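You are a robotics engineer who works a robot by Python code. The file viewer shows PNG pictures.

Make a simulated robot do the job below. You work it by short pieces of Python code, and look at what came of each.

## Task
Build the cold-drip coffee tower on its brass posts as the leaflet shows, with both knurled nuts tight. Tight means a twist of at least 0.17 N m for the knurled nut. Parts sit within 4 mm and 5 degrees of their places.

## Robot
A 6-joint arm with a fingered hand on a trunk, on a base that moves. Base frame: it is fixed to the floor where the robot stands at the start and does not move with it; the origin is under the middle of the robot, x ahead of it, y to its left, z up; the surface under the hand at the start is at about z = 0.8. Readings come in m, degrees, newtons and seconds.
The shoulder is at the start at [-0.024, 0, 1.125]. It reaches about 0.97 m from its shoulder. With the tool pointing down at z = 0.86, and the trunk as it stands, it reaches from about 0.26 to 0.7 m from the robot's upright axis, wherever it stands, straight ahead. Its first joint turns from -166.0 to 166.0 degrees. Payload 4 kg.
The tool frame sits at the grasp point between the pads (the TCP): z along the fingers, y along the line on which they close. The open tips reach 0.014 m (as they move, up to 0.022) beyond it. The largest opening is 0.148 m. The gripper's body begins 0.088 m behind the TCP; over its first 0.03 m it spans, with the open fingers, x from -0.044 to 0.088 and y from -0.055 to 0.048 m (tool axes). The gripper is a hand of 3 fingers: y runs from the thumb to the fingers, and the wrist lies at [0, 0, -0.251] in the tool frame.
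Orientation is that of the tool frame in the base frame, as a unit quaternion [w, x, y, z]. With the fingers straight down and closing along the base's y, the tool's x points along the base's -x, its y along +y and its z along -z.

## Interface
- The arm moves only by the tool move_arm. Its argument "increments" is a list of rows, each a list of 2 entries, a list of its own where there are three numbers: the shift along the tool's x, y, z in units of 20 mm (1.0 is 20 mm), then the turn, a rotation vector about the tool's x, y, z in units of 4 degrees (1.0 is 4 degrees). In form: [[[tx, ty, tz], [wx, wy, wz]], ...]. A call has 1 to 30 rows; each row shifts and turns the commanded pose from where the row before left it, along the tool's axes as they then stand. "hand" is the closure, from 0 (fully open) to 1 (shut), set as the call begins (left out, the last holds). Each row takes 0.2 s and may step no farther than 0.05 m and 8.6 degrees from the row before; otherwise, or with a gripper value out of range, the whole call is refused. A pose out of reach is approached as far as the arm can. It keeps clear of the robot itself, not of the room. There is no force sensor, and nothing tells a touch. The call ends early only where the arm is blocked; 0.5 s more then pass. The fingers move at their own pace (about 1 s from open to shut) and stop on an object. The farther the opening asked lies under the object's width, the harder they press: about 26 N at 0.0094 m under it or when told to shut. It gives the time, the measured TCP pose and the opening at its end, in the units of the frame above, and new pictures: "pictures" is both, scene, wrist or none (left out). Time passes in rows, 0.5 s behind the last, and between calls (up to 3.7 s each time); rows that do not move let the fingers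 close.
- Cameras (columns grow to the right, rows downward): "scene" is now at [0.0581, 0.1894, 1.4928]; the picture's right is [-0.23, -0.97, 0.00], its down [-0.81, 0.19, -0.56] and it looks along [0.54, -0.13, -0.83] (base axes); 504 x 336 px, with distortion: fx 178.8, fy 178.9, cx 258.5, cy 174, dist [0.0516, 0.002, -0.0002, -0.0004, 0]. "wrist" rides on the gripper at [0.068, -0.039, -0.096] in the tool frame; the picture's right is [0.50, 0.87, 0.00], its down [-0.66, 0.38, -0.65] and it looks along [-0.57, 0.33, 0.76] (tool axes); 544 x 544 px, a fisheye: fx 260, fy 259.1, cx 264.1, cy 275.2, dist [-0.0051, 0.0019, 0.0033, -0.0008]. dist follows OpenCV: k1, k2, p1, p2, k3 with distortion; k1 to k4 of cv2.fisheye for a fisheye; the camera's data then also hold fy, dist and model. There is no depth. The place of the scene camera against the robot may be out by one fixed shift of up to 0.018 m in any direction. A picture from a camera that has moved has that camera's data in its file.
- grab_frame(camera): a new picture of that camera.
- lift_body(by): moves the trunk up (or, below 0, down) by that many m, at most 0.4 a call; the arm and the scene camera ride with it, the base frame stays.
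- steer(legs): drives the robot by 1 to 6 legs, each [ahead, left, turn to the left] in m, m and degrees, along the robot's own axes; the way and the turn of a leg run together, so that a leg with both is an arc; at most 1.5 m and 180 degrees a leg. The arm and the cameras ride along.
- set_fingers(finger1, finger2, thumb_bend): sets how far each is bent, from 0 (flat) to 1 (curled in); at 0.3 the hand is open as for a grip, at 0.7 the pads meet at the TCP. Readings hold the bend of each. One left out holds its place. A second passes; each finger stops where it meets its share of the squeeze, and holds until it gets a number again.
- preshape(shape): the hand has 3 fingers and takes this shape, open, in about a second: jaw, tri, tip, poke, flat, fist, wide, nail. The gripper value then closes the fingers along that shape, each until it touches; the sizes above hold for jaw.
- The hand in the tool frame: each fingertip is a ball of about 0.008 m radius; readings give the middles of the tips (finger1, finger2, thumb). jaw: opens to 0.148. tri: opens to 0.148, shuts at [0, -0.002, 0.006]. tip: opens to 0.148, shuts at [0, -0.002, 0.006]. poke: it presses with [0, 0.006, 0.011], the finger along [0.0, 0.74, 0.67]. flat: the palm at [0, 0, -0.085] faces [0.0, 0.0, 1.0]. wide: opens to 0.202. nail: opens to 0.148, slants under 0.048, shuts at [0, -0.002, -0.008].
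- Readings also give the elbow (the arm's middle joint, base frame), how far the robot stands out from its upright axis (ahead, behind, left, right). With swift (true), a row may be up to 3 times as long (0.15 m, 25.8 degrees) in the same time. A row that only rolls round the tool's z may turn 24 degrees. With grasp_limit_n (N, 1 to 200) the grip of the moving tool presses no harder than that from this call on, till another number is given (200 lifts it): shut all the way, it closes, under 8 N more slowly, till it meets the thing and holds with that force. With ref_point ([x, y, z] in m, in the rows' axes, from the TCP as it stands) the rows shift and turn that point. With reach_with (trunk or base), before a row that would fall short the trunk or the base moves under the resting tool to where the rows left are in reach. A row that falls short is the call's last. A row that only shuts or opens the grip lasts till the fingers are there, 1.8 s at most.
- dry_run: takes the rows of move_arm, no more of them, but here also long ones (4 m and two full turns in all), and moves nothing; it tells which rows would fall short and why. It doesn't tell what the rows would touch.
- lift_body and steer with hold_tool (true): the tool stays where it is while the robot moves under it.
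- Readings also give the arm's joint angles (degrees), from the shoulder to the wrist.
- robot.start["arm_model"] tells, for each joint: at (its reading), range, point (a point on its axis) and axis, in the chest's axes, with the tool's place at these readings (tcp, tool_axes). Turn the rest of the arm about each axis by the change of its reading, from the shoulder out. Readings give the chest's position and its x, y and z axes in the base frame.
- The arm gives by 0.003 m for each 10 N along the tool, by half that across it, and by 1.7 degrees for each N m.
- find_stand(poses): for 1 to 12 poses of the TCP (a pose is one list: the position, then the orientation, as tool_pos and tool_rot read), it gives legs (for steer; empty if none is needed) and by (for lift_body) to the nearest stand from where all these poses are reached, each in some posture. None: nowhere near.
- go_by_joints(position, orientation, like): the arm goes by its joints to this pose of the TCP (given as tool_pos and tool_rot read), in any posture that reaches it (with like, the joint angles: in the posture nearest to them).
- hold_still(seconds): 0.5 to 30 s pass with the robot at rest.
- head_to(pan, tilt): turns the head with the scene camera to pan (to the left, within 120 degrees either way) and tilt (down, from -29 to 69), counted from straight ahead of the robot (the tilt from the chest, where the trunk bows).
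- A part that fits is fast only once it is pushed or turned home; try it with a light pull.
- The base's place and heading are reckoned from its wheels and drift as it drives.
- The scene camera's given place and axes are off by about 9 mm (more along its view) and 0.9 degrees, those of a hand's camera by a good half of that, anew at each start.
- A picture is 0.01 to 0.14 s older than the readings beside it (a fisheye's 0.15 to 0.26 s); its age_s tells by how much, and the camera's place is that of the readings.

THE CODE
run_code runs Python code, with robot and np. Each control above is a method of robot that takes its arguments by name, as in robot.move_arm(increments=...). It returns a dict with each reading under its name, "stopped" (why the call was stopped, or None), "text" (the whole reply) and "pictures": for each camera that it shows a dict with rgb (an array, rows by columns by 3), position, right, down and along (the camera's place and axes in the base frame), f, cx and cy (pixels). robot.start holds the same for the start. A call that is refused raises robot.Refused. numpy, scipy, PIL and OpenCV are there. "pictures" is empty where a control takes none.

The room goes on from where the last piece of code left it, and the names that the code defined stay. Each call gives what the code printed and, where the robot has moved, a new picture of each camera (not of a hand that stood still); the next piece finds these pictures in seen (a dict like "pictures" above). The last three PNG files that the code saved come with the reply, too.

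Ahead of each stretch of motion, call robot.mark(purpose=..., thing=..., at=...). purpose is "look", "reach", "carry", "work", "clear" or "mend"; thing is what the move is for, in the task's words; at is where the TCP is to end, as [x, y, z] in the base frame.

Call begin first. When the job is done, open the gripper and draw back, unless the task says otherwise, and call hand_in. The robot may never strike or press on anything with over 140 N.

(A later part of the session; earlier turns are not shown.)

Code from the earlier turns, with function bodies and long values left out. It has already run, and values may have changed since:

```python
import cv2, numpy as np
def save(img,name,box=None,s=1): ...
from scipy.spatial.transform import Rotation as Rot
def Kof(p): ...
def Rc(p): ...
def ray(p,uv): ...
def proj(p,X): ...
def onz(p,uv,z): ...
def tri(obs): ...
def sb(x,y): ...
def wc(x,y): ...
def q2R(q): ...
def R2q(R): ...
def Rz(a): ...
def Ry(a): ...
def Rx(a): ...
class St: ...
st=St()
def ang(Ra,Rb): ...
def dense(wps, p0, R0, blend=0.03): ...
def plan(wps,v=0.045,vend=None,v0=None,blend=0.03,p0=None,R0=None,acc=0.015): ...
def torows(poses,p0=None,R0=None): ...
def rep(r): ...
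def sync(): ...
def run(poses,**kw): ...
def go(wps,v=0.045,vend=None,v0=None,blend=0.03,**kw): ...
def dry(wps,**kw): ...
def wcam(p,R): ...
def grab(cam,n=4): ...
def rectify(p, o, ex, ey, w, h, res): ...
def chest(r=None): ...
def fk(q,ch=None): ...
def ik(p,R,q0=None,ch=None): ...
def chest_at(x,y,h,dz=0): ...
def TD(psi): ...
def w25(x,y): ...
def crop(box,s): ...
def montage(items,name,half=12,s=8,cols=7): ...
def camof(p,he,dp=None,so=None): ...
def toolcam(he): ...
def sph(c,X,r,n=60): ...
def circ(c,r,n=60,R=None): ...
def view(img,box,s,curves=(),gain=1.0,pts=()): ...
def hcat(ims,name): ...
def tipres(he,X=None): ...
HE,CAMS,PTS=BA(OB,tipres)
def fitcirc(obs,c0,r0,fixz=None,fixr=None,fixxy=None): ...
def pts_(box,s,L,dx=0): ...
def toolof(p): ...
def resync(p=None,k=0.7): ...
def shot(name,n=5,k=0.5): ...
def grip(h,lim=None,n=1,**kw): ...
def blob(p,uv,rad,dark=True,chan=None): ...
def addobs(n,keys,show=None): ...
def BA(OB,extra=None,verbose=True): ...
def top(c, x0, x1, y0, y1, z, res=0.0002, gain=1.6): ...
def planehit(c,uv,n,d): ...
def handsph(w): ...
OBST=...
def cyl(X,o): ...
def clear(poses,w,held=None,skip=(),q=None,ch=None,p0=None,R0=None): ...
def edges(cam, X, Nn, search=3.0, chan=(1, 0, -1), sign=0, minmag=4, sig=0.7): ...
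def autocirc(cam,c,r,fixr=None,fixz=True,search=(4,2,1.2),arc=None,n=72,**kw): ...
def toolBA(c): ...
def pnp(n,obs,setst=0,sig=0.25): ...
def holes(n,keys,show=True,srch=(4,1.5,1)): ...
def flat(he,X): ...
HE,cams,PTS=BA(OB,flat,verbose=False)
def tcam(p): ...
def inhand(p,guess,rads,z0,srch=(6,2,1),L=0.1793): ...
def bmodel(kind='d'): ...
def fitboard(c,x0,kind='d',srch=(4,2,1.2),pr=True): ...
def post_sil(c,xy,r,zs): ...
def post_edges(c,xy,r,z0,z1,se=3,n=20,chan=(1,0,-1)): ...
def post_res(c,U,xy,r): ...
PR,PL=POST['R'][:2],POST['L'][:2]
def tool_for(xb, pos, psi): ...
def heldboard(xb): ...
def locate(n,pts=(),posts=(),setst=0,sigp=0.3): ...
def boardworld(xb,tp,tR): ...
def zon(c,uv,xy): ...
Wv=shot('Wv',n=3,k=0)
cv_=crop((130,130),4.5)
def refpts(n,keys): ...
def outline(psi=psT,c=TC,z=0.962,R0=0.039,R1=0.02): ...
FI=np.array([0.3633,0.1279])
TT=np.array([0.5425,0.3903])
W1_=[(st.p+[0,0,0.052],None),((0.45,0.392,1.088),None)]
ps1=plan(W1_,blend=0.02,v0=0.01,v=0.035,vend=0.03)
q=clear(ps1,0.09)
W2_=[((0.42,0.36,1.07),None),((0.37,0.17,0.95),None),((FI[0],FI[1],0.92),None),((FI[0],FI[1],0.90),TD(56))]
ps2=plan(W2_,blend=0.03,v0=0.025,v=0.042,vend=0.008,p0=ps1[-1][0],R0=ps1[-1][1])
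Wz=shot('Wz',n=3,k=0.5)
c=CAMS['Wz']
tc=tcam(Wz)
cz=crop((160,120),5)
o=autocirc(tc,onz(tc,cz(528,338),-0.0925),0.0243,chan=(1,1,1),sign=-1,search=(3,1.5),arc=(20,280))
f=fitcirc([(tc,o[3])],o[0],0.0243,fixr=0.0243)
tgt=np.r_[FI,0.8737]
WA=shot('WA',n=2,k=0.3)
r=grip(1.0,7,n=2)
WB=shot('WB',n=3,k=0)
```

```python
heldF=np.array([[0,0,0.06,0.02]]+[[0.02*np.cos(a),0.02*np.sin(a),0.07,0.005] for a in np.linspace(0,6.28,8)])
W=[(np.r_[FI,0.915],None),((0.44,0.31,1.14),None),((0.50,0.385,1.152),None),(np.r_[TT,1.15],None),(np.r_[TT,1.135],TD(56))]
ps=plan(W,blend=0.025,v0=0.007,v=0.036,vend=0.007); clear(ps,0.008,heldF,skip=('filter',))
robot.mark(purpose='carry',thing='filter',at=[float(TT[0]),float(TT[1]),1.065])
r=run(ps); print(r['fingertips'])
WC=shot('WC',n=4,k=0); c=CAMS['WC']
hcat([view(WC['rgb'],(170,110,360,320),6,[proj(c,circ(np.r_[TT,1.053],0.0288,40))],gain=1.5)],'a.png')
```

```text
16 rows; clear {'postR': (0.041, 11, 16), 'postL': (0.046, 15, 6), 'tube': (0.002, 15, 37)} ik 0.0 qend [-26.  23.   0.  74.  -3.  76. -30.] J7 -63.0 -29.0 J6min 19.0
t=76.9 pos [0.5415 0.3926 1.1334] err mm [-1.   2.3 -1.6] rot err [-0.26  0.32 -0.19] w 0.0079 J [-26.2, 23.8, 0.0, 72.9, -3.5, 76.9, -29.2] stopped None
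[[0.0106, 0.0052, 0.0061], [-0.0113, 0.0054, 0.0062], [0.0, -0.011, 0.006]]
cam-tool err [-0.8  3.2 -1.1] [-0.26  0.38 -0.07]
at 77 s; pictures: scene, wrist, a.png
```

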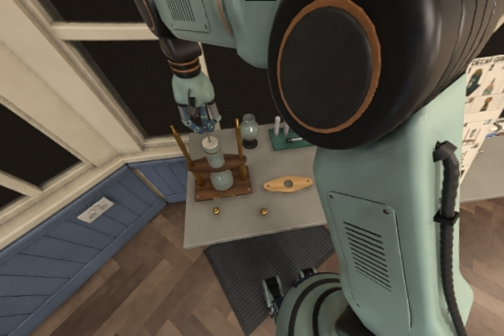

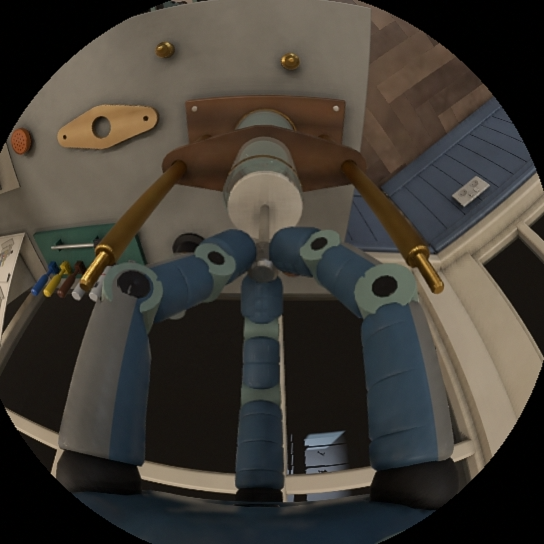

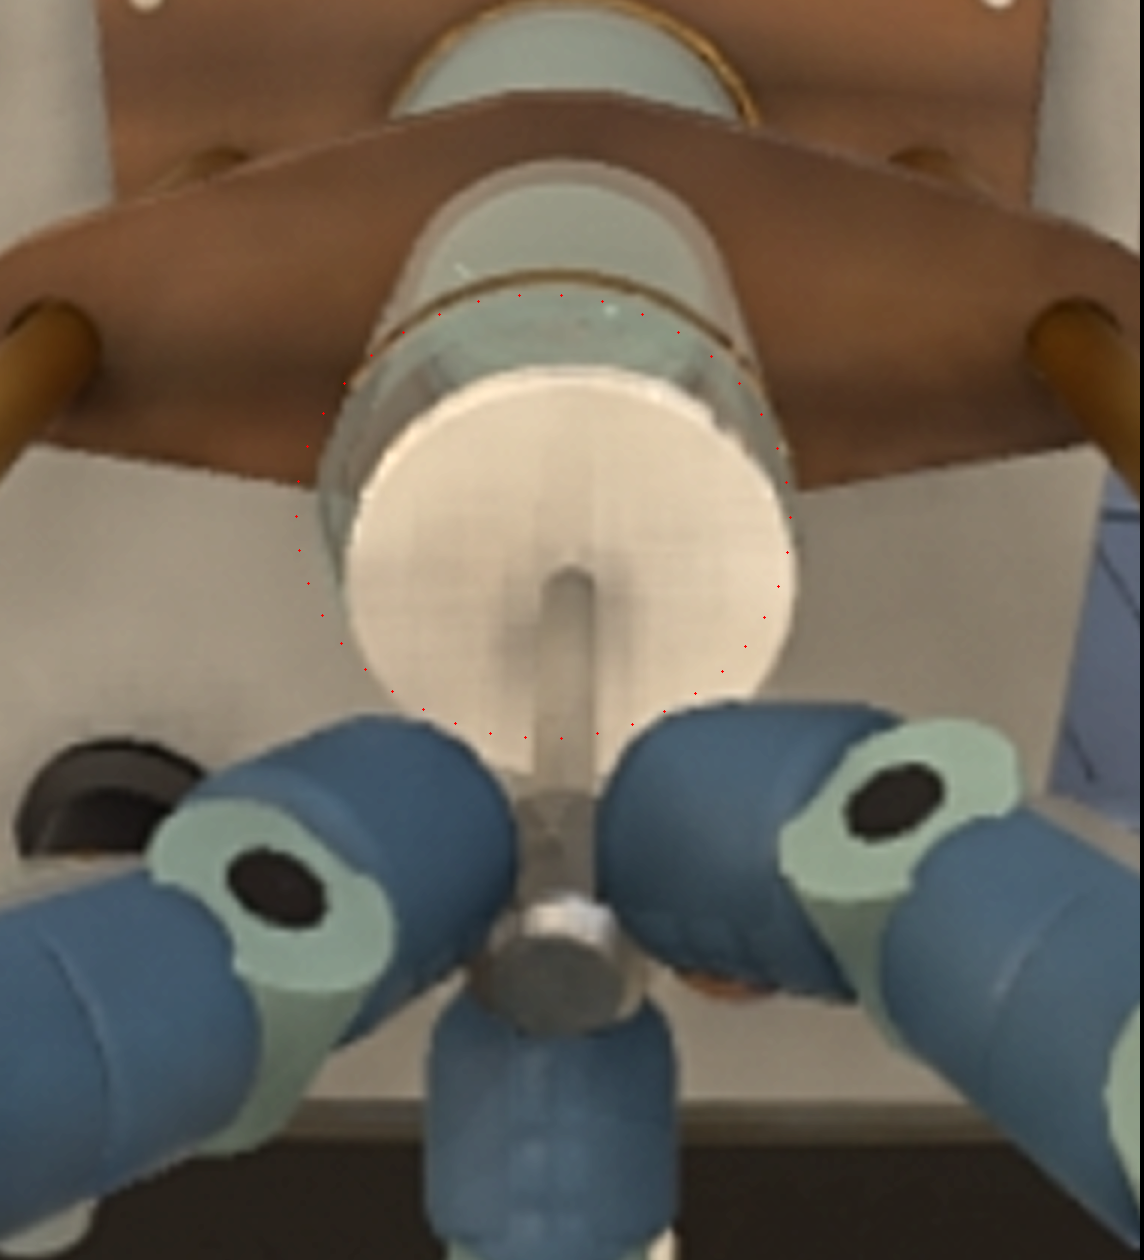

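```python
tp,tR,E=locate('WC',refpts('WC',['sFR','sFL','lL','lR']),[(PR,0.0075,0.98,1.1),(PL,0.0075,0.98,1.1)])
c=CAMS['WC']; cc=crop((170,110),6)
# band's lower outer edge: height from the earlier in-hand picture
tc=tcam(Wv); bl=[cv_(*u) for u in [(600,399),(480,416),(720,415),(380,467),(820,470),(310,553),(895,560)]]
fb_=fitcirc([(tc,bl)],(0.0007,-0.0002,0.004),0.029,fixxy=(0.0007,-0.0002)); print('band low edge in hand',fb_)
zb=1.0528-(0.0168-fb_[0][2]); rb=fb_[1]
uv,m=edges(c,circ(np.r_[TT,zb],rb,72)[22:51],circ((0,0,0),1,72)[22:51],3,chan=(0,0,1),sign=1,minmag=3)
print('tube',fitcirc([(c,uv)],np.r_[TT,zb],rb,fixz=zb,fixr=rb),len(uv))
print('tube sides',fitcirc([(c,[cc(318,480),cc(797,495),cc(560,267)])],np.r_[TT,1.05],0.0288,fixz=1.05,fixr=0.0288)[0][1])
zd=tp[2]-0.0665
o=autocirc(c,onz(c,cc(570,585),zd),0.0241,fixr=0.0241,chan=(1,1,1),sign=-1,search=(3,1.5),arc=(80,130)); 
dp_=[cc(*u) for u in [(345,575),(570,379),(797,575),(420,425),(720,425),(385,700),(765,690)]]
print('disc',fitcirc([(c,dp_)],o[0],0.0241,fixz=zd), onz(c,cc(570,588),zd))
hcat([view(WC['rgb'],(210,140,320,250),10,[uv],gain=1.5)],'a.png')
```

```text
sFR [0.8 1. ] sFL [-0.   1.1] lL [1.1 0.9] lR [1.3 0.6] loc WC [-1.6 -0.9  1.6] [ 0.02  0.03 -0.06] cost 11.2 [38, 28] tool [0.54   0.3925 1.1356] -cmd [-2.5  2.2  0.6] [-0.23  0.41 -0.13]
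band low edge in hand (array([ 0.0007, -0.0002,  0.004 ]), 0.0295, 0.36)
tube (array([0.5424, 0.3905, 1.04  ]), 0.0295, 0.1) 20
tube sides 0.39109100217652676
disc (array([0.5422, 0.3927, 1.0691]), 0.0249, 0.33) [0.5416 0.3927 1.0691]
at 77 s; pictures: a.png
```

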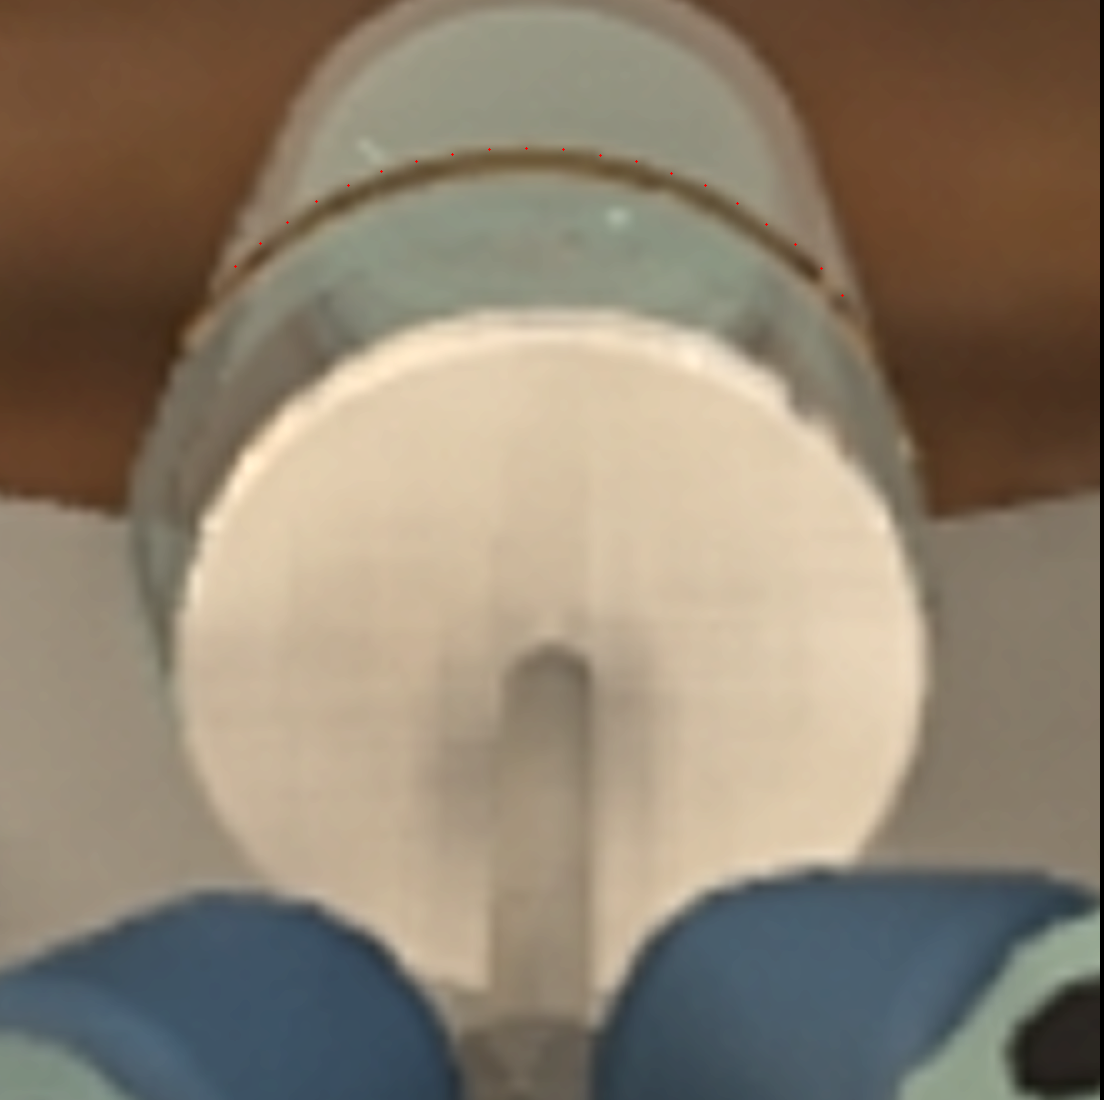

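```python
st.p=tp.copy(); st.R=Rot.from_matrix([tR,tR,st.R]).mean().as_matrix()
p1=st.p+[0.0007,-0.0021,-0.003]
r=go([(p1,None),(p1+[0,0,-0.018],None)],v=0.005,v0=0.003,vend=0.005,blend=0.002)
WD=shot('WD',n=3,k=0)
hcat([view(WD['rgb'],(190,130,340,290),6,gain=1.5)],'a.png')
```

```text
t=78.2 pos [0.5429 0.3903 1.1137] err mm [ 2.2 -0.1 -0.9] rot err [-0.03 -0.1  -0.1 ] w 0.0079 J [-25.8, 24.3, 0.0, 75.3, -3.5, 73.9, -29.4] stopped None
cam-tool err [ 1.9  1.  -0.3] [-0.03 -0.02 -0.  ]
at 78 s; pictures: scene, wrist, a.png
```

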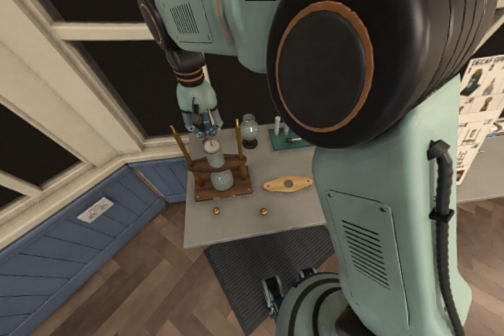

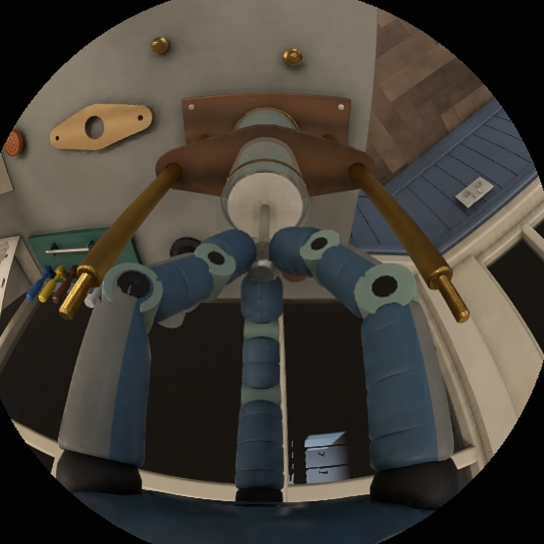

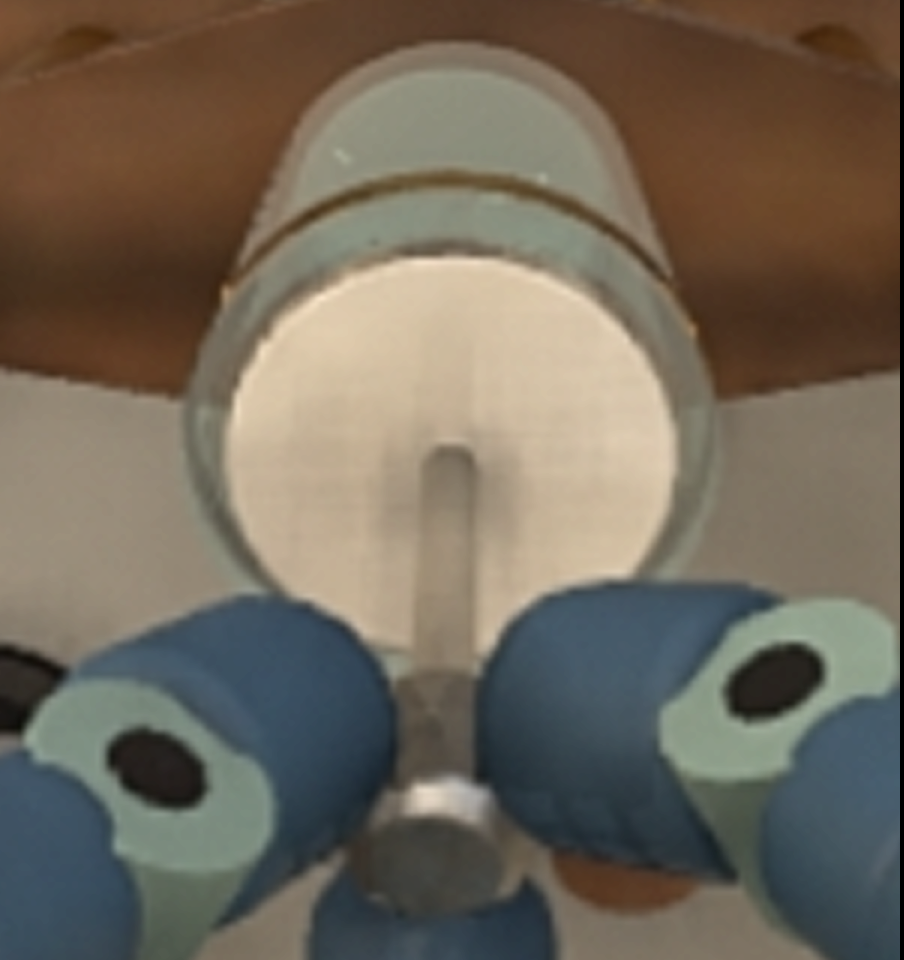

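```python
p1=st.p+[-0.0004,0,0]; p1[2]=1.0645
r=go([(p1,None)],v=0.012,v0=0.008,vend=0.004); print(r['fingertips'])
WE=shot('WE',n=3,k=0)
tp,tR,E=locate('WE',refpts('WE',['sFR','sFL','lL','lR']),[(PR,0.0075,0.98,1.1),(PL,0.0075,0.98,1.1)])
hcat([view(WE['rgb'],(170,130,360,330),5,gain=1.5)],'a.png')
SE=grab('scene',6); hcat([view(SE['rgb'],(165,100,260,200),10,gain=1.5)],'b.png')
```

```text
t=79.6 pos [0.5442 0.3891 1.0626] err mm [ 3.9 -1.3 -1.9] rot err [-0.03 -0.1  -0.1 ] w 0.0087 J [-25.4, 26.2, 0.0, 80.6, -3.6, 66.6, -29.4] stopped None
[[0.0106, 0.0052, 0.0061], [-0.0112, 0.0069, 0.0062], [0.0, -0.011, 0.006]]
cam-tool err [ 4.  -0.4 -0.5] [-0.07 -0.04 -0.  ]
sFR [1.1 0.8] sFL [1.3 1.1] lL [0.9 0.7] lR [0.6 0.8] loc WE [-1.2 -2.2 -0.4] [ 0.09  0.03 -0.08] cost 10.4 [28, 25] tool [0.5431 0.3879 1.0636] -cmd [ 2.7 -2.5 -0.9] [ 0.02 -0.01 -0.08]
at 80 s; pictures: scene, wrist, a.png, b.png
```

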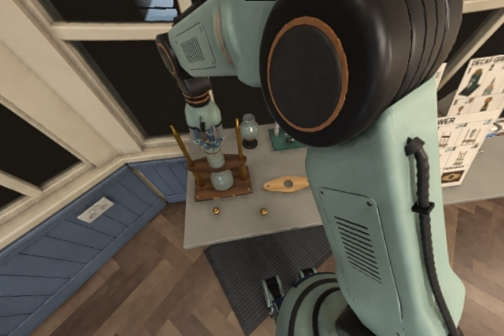

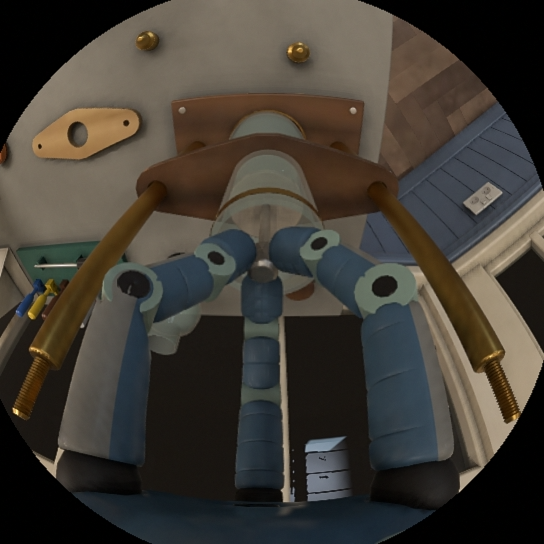

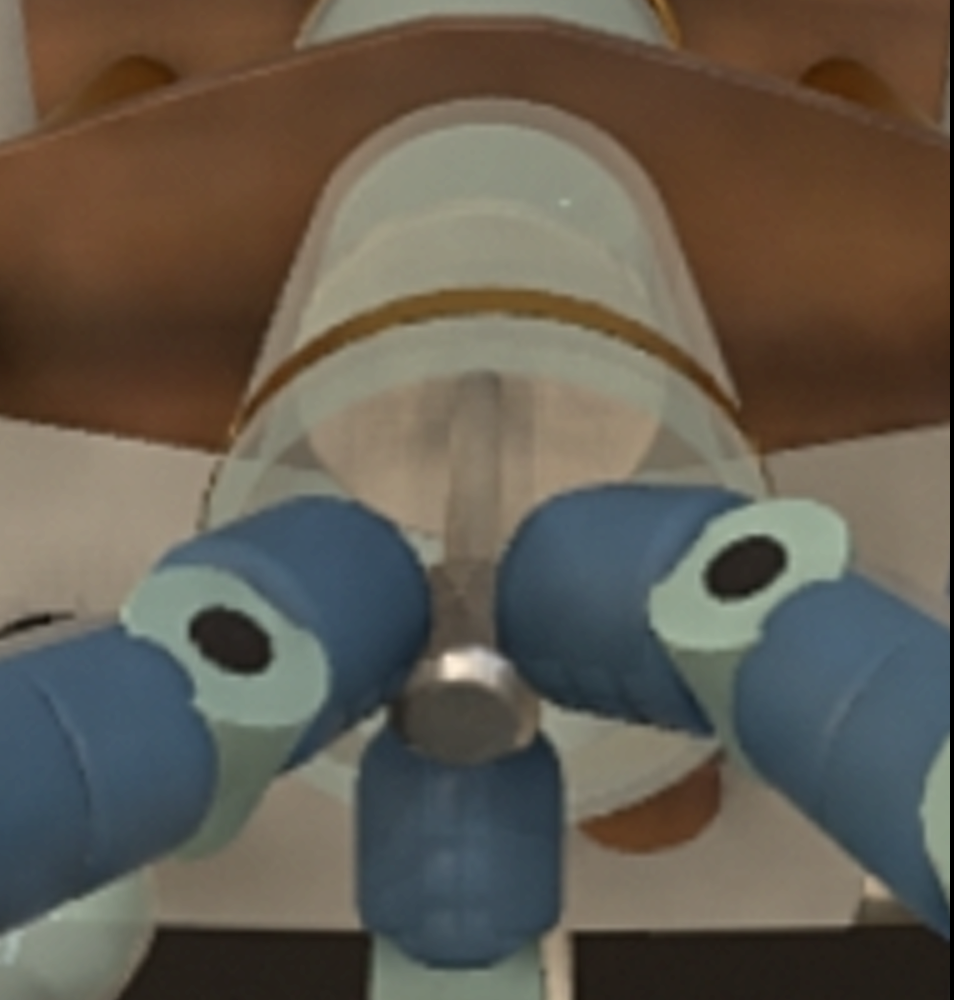

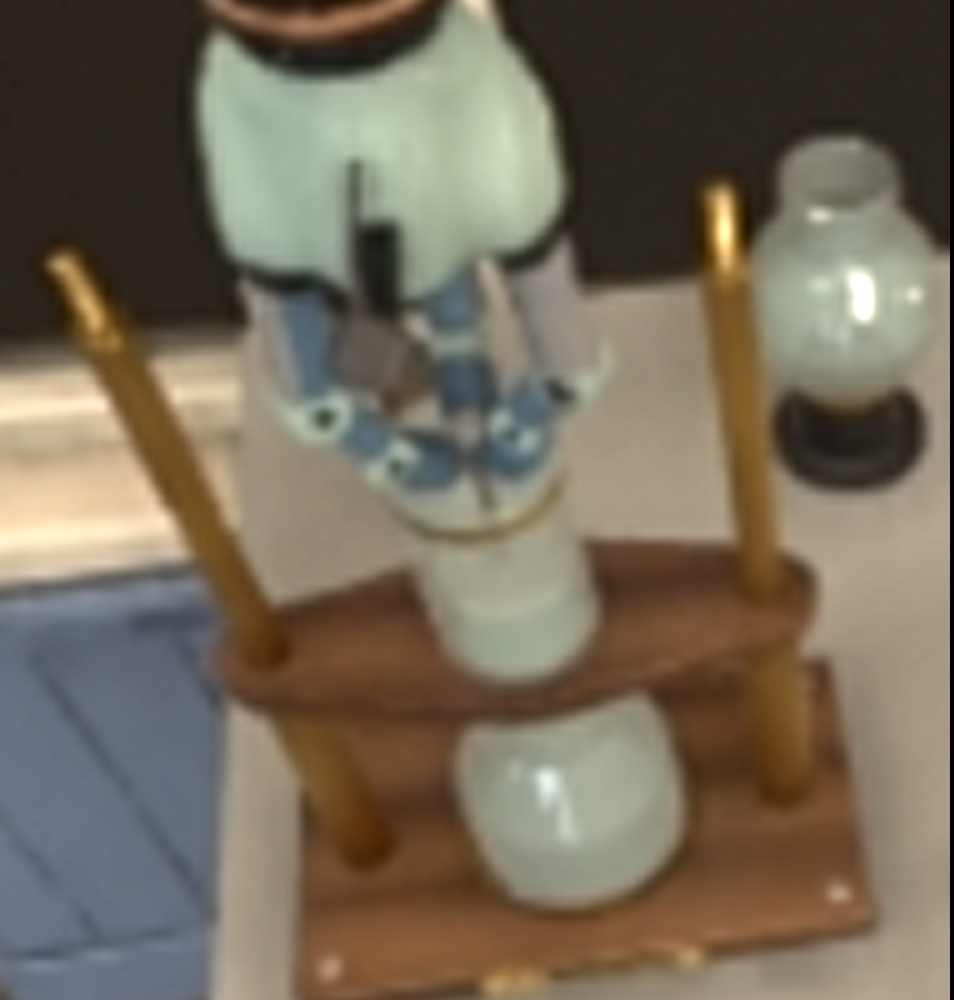

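```python
st.p=tp.copy(); st.R=Rot.from_matrix([tR,st.R]).mean().as_matrix()
robot.mark(purpose='clear',thing='filter',at=[0.5425,0.39,1.10])
p1=st.p+[-0.0006,0.002,0]
r=run([(p1,st.R)]); 
r=grip(0.88,n=2)
WF=shot('WF',n=2,k=0)
hcat([view(WF['rgb'],(170,130,360,330),5,gain=1.5)],'a.png')
```

```text
t=80.1 pos [0.5434 0.3925 1.0625] err mm [ 0.9  2.6 -1.1] rot err [-0.04 -0.09 -0.06] w 0.0089 J [-25.6, 26.3, 0.0, 80.5, -3.7, 66.6, -29.1] stopped None
t=81.3 pos [0.5434 0.3923 1.0628] err mm [ 0.9  2.4 -0.8] rot err [-0.04 -0.09 -0.06] w 0.0166 J [-25.6, 26.3, 0.0, 80.5, -3.7, 66.6, -29.2] stopped None
[0.65, 0.65, 0.65] [[0.0148, 0.0083, 0.0063], [-0.0142, 0.0084, 0.0061], [0.0001, -0.0173, 0.0062]]
cam-tool err [ 1.2 -0.5  0. ] [-0.05 -0.09  0.05]
at 81 s; pictures: scene, wrist, a.png
```

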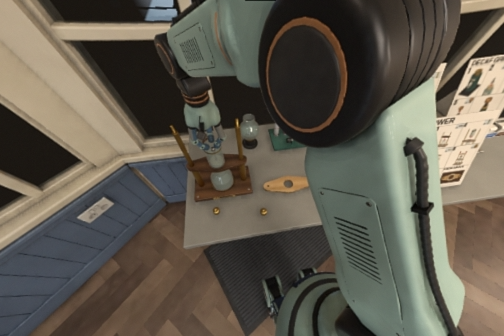

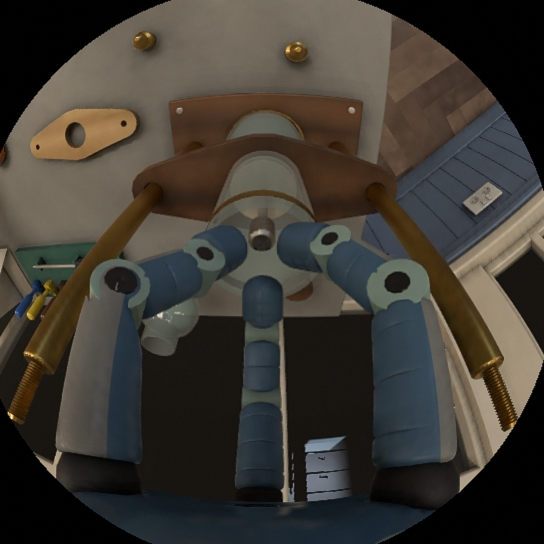

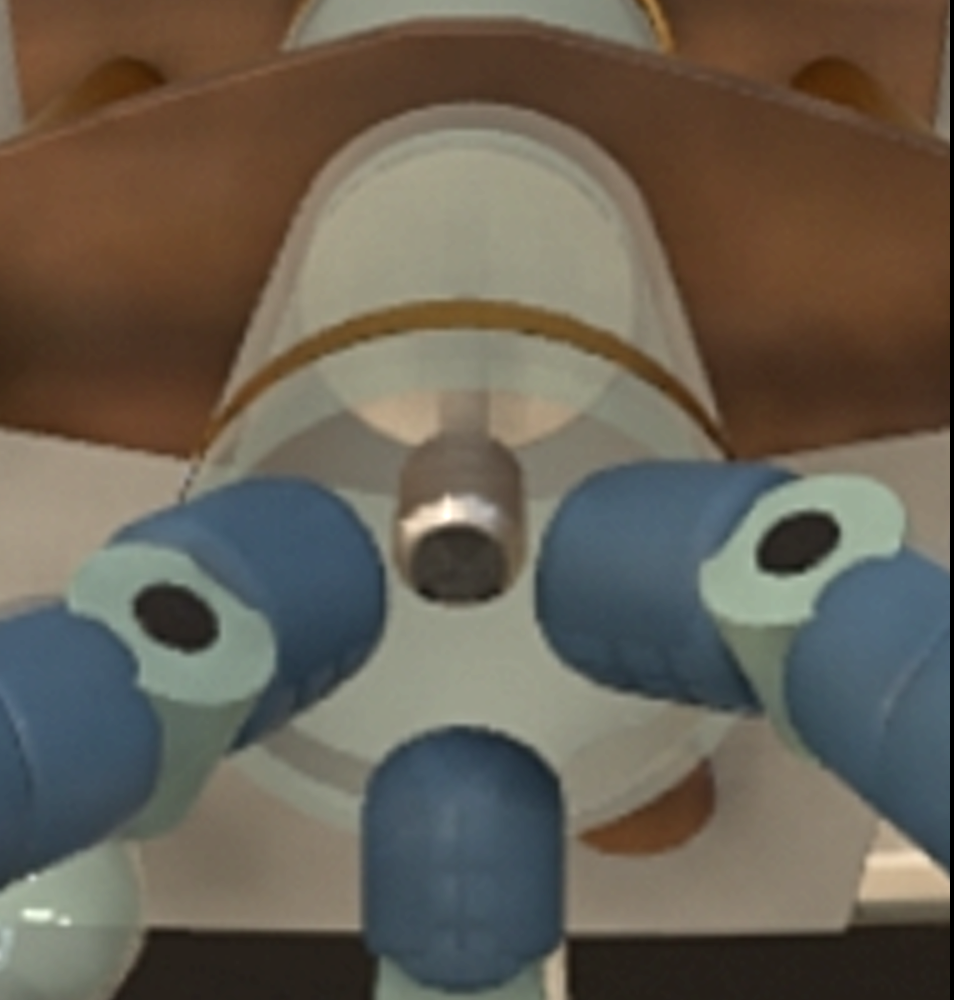

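```python
tp,tR,E=locate('WF',refpts('WF',['sFR','sFL','lL','lR']),[(PR,0.0075,0.98,1.1),(PL,0.0075,0.98,1.1)],setst=0.7)
print('knob top',zon(CAMS['WF'],crop((170,130),5)(460,566),TT))
OR=PTS['or'][:2]; C=CAMS
o=autocirc(C['W3'],np.r_[OR,0.8196],0.027,chan=(1,0,-1),sign=-1,search=(4,2)); print(o[:3])
L=[(0.8196,0.0288),(0.808,0.0288),(0.7995,0.025)]
ims=[]
for n in ('W2','WA','W3'):
    u=proj(C[n],np.r_[OR,0.81]); ims.append(view(C[n]['rgb'],(int(u[0])-28,int(u[1])-30,int(u[0])+28,int(u[1])+30),9,[proj(C[n],circ(np.r_[OR,z],r,30)) for z,r in L],gain=1.7))
hcat(ims,'a.png')
```

```text
sFR [-1.8  0.9] sFL [-0.7  0.6] lL [-1.7  1.1] lR [-1.5  1.4] loc WF [-0.5  0.7 -2. ] [ 0.14  0.03 -0.05] cost 12.8 [34, 25] tool [0.5431 0.3902 1.0616] -cmd [ 0.6  0.3 -2. ] [ 0.09 -0.07 -0.  ]
knob top [0.5424 0.3898 1.0398]
(array([ 0.4213, -0.1049,  0.8196]), 0.0279, 0.57)
at 81 s; pictures: a.png
```

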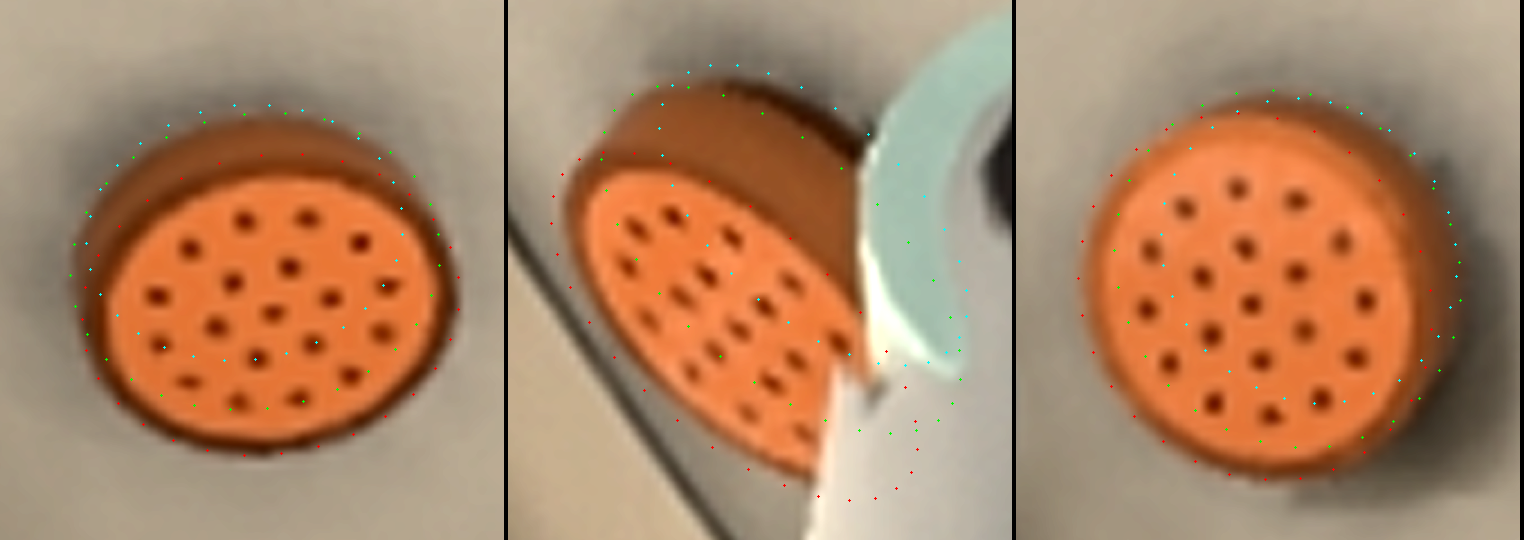

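```python
OR=np.array([0.4217,-0.1052]); OBST.pop('filter'); OBST.pop('leaf'); OBST.pop('leafb')
for i,t in enumerate(np.linspace(0,1,14)):
    X=np.array([0.329,-0.168,0.806])*(1-t)+t*np.array([0.4766,-0.178,1.066]); OBST['leaf%d'%i]=(X[:2]+[0,-0.004],X[2]-0.012,X[2]+0.004,0.005)
W1_=[(st.p+[0,0,0.028],None),((0.46,0.385,1.09),TD(50))]
ps1=plan(W1_,blend=0.012,v0=0.01,v=0.035,vend=0.03); q=clear(ps1,0.017)
W2_=[((0.42,0.30,1.05),TD(35)),((0.422,0.0,0.89),TD(-4)),((OR[0],OR[1]+0.01,0.862),None),((OR[0],OR[1],0.85),TD(-4))]
ps2=plan(W2_,blend=0.03,v0=0.025,v=0.042,vend=0.008,p0=ps1[-1][0],R0=ps1[-1][1]); clear(ps2+[(np.r_[OR,0.8195],TD(-4))],0.08,q=q,p0=ps1[-1][0],R0=ps1[-1][1])
print(robot.dry_run(increments=torows(ps1+ps2+[(np.r_[OR,0.8195],TD(-4))]))['text'])
```

```text
4 rows; clear {'postR': (0.035, 0, 24), 'postL': (0.035, 0, 4), 'tube': (0.002, 0, 19)} ik 0.0 qend [-29.  13.   0.  97.  -4.  63. -19.] J7 -29.0 -19.0 J6min 63.0
16 rows; clear {'postR': (0.009, 1, 14), 'tube': (0.023, 0, 19), 'leaf1': (0.059, 15, 27), 'leaf2': (0.057, 15, 27), 'leaf3': (0.057, 14, 28), 'leaf4': (0.042, 15, 32), 'leaf5': (0.028, 15, 32), 'leaf6': (0.019, 15, 32), 'leaf7': (0.016, 15, 32), 'leaf8': (0.016, 15, 33), 'leaf9': (0.017, 14, 33), 'leaf10': (0.02, 14, 34), 'leaf11': (0.025, 14, 34), 'leaf12': (0.025, 15, 36), 'leaf13': (0.029, 15, 36)} ik 0.0 qend [ 33.  39.   0. 109.   9.  26. -38.] J7 -38.0 -12.0 J6min 26.0
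every row is in reach
fingertips at the last pose, as now bent (base frame): [[0.434, -0.09, 0.815], [0.433, -0.119, 0.815], [0.408, -0.104, 0.815]]
at 81 s; pictures: scene, wrist
```

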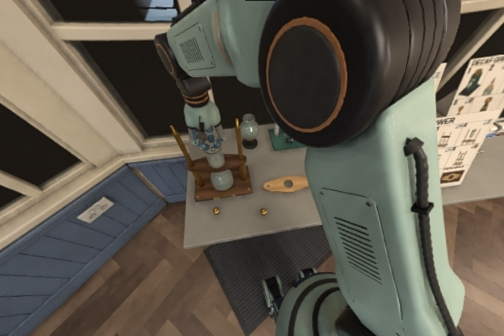

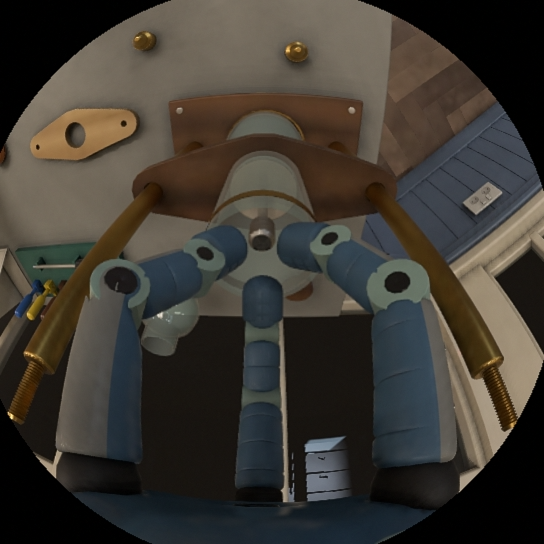

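```python
W1_=[(st.p+[0,0,0.03],None),((0.44,0.388,1.09),TD(50))]
ps1=plan(W1_,blend=0.012,v0=0.01,v=0.035,vend=0.03); q=clear(ps1,0.017)
W2_=[((0.405,0.31,1.05),TD(35)),((0.422,0.0,0.885),TD(-4)),((OR[0],OR[1]+0.01,0.86),None),((OR[0],OR[1],0.85),TD(-4))]
ps2=plan(W2_,blend=0.03,v0=0.025,v=0.042,vend=0.008,p0=ps1[-1][0],R0=ps1[-1][1])
robot.mark(purpose='clear',thing='filter',at=[0.44,0.388,1.09])
r=run(ps1)
robot.mark(purpose='reach',thing='orange disc',at=[float(OR[0]),float(OR[1]),0.8195])
r=run(ps2,hand=0.47); print(r['fingertips'])
WG=shot('WG',n=3,k=0.5); c=CAMS['WG']
hcat([view(WG['rgb'],(130,120,400,350),4,[proj(c,circ(np.r_[OR,0.8196],0.026,40)),proj(c,np.r_[OR,0.8196])],gain=1.4)],'a.png')
```

```text
5 rows; clear {'postR': (0.035, 0, 24), 'postL': (0.035, 0, 4), 'tube': (0.001, 0, 19)} ik 0.0 qend [-31.  11.   0. 100.  -4.  62. -17.] J7 -29.0 -17.0 J6min 62.0
t=82.8 pos [0.4412 0.3897 1.0909] err mm [1.2 1.7 0.9] rot err [ 0.18 -0.19  0.38] w 0.0165 J [-31.0, 11.3, 0.0, 100.0, -4.4, 62.1, -17.7] stopped None
t=86.2 pos [ 0.4244 -0.1042  0.8513] err mm [2.7 1.  1.3] rot err [ 0.08 -0.08  0.27] w 0.0774 J [33.3, 34.6, 0.0, 109.4, 8.8, 29.9, -37.2] stopped None
[[0.0407, 0.0226, 0.0056], [-0.04, 0.0237, 0.0063], [0.0006, -0.047, 0.005]]
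resync [2.1 0.8 0.7] [ 0.12 -0.05  0.32]
at 86 s; pictures: scene, wrist, a.png
```

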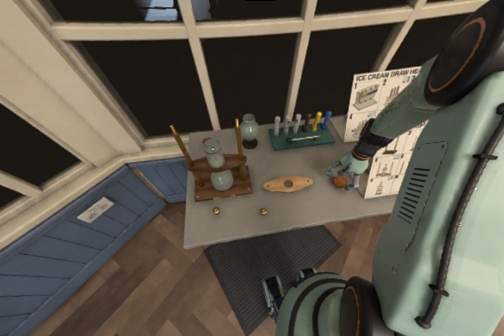

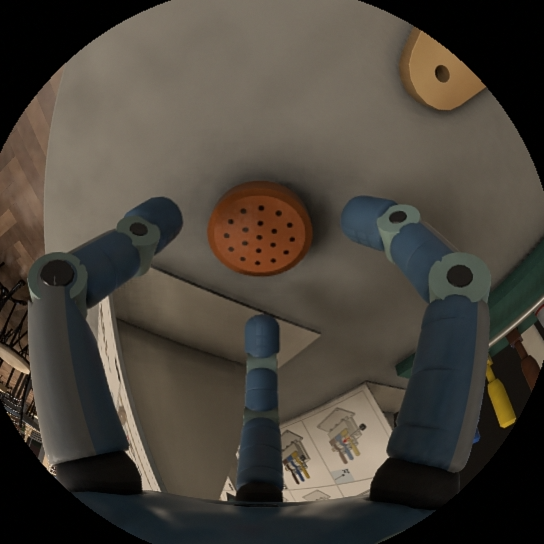

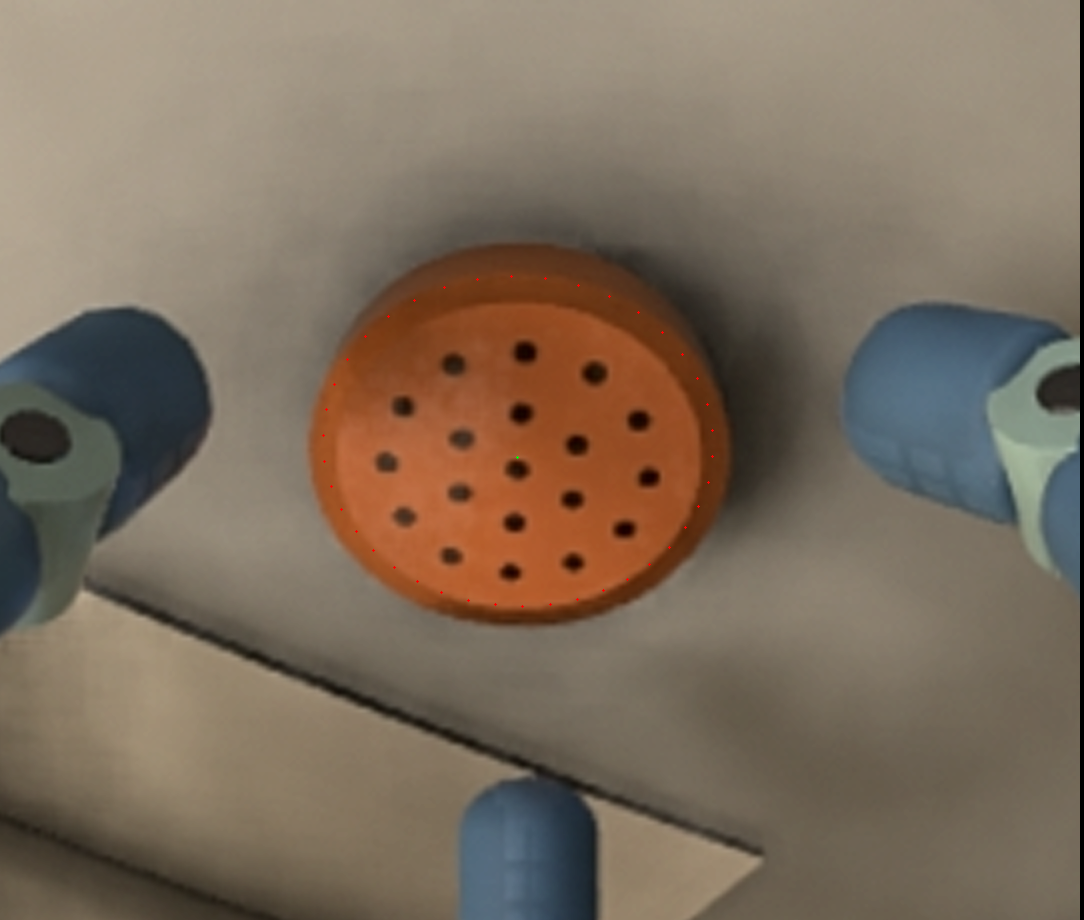

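```python
ob,_=holes('WG',['lR'],srch=(5,2,1))
tp,tR,E=locate('WG',[('or',np.array(crop((130,120),4)(517,469)))]+ob,setst=0.8)
tgt=np.r_[PTS['or'][:2],0.818]
r=go([(tgt+[0,0,0.015],TD(-4)),(tgt,TD(-4))],v=0.012,vend=0.005,blend=0.006)
WH=shot('WH',n=2,k=0.3)
r=grip(1.0,12,n=2)
WI=shot('WI',n=3,k=0)
hcat([view(WH['rgb'],(160,160,370,340),3.3,gain=1.5),view(WI['rgb'],(160,160,370,340),3.3,gain=1.5)],'a.png')
```

```text
lR (array([0.4604, 0.0213, 0.811 ]), 0.0047, 0.07)
loc WG [-0.6  2.2  1.4] [ 0.06 -0.01 -0.05] cost 3.2 [] tool [ 0.4228 -0.1023  0.8517] -cmd [0.1 2.5 1.4] [ 0.16 -0.    0.16]
t=87.3 pos [ 0.4252 -0.1069  0.8182] err mm [ 3.2 -1.5  0.2] rot err [-0.25 -0.07 -0.05] w 0.0774 J [33.2, 38.9, 0.0, 108.6, 9.0, 26.3, -37.1] stopped None
resync [ 2.3 -1.4 -0.6] [-0.17 -0.09  0.03]
t=89.0 pos [ 0.4251 -0.1068  0.8182] err mm [ 2.4 -1.   0.4] rot err [-0.19 -0.05 -0.06] w 0.0521 J [33.2, 38.9, 0.0, 108.6, 9.1, 26.2, -37.2] stopped None
[0.55, 0.56, 0.57] [[0.0313, 0.0184, 0.0054], [-0.0282, 0.017, 0.0064], [-0.0007, -0.0319, 0.006]]
cam-tool err [ 1.1 -0.9 -1. ] [-0.05 -0.1   0.1 ]
at 89 s; pictures: scene, wrist, a.png
```

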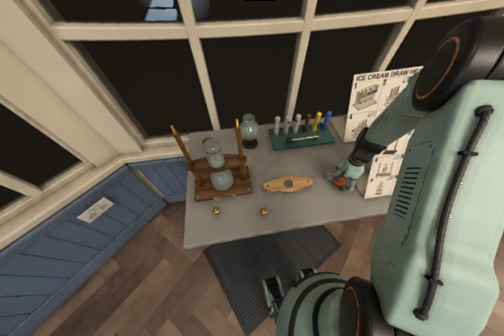

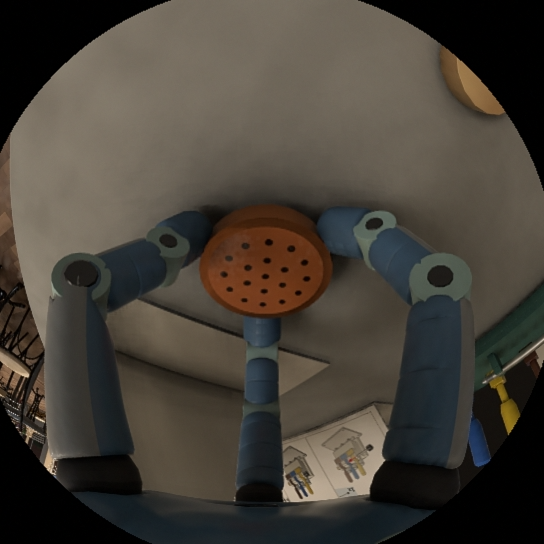

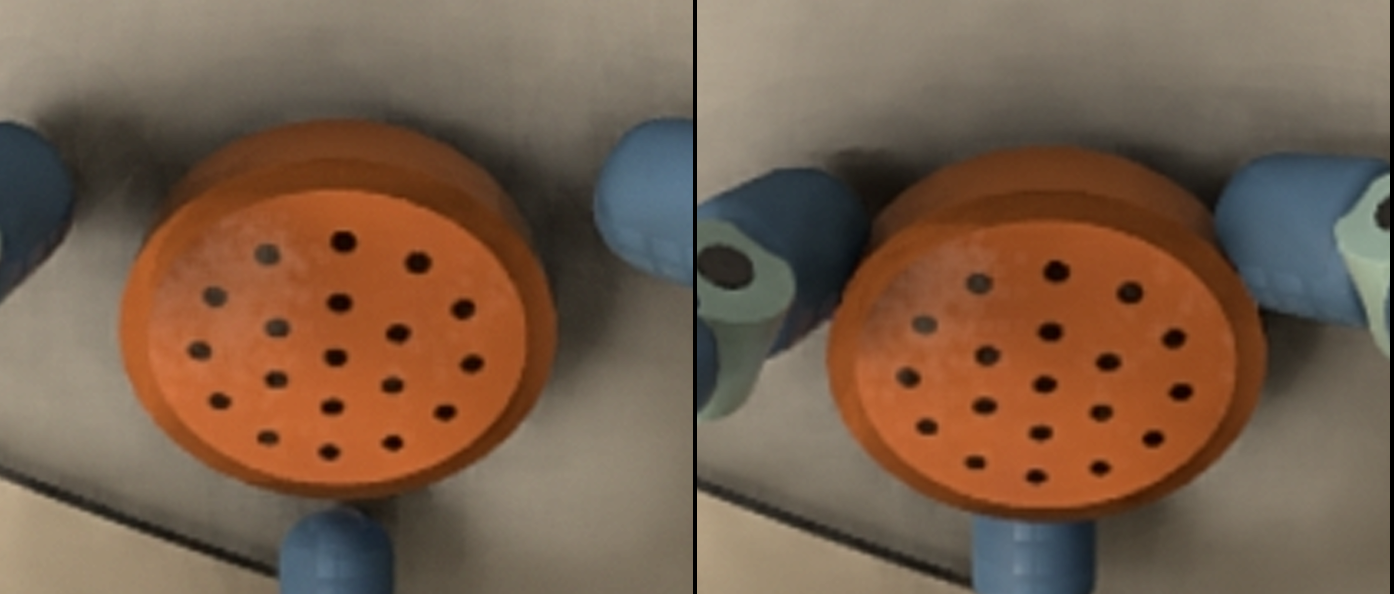

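```python
heldO=np.array([[0.02*np.cos(a),0.02*np.sin(a),0.01,0.009] for a in np.linspace(0,6.28,8)])
W=[(st.p+[0,0.004,0.03],None),((0.425,0.03,0.92),None),((0.43,0.30,1.085),None),((0.45,0.395,1.095),None),(np.r_[TT,1.095],None),(np.r_[TT,1.082],TD(-4))]
ps=plan(W,blend=0.025,v0=0.007,v=0.04,vend=0.007); clear(ps,0.052,heldO)
robot.mark(purpose='carry',thing='orange disc',at=[float(TT[0]),float(TT[1]),1.065])
r=run(ps); print(r['fingertips'])
WJ=shot('WJ',n=4,k=0); c=CAMS['WJ']
hcat([view(WJ['rgb'],(100,0,450,400),3.3,[proj(c,circ(np.r_[TT,1.04],0.0295,40)),proj(c,circ(np.r_[TT,0.962],0.0288,40))],gain=1.6)],'a.png')
```

```text
20 rows; clear {'postR': (0.014, 17, 14), 'postL': (0.014, 17, 4), 'tube': (0.01, 19, 37), 'leaf2': (0.058, 0, 26), 'leaf3': (0.058, 0, 26), 'leaf4': (0.045, 0, 32), 'leaf5': (0.031, 0, 32), 'leaf6': (0.021, 0, 32), 'leaf7': (0.017, 0, 32), 'leaf8': (0.016, 0, 33), 'leaf9': (0.018, 0, 34), 'leaf10': (0.021, 0, 34), 'leaf11': (0.029, 0, 34), 'leaf12': (0.027, 0, 36), 'leaf13': (0.03, 0, 36)} ik 0.0 qend [-26.  25.   0.  80.  -4.  69.  31.] J7 -37.0 35.0 J6min 27.0
t=93.4 pos [0.5452 0.3897 1.0807] err mm [ 2.7 -0.6 -1.3] rot err [-0.32  0.01 -0.05] w 0.0517 J [-25.5, 25.5, 0.0, 79.0, -3.7, 68.8, 30.5] stopped None
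[[0.0313, 0.0184, 0.0054], [-0.0282, 0.017, 0.0064], [-0.0007, -0.0319, 0.006]]
cam-tool err [ 1.  -1.1 -2.1] [-0.15  0.08 -0.05]
at 93 s; pictures: scene, wrist, a.png
```

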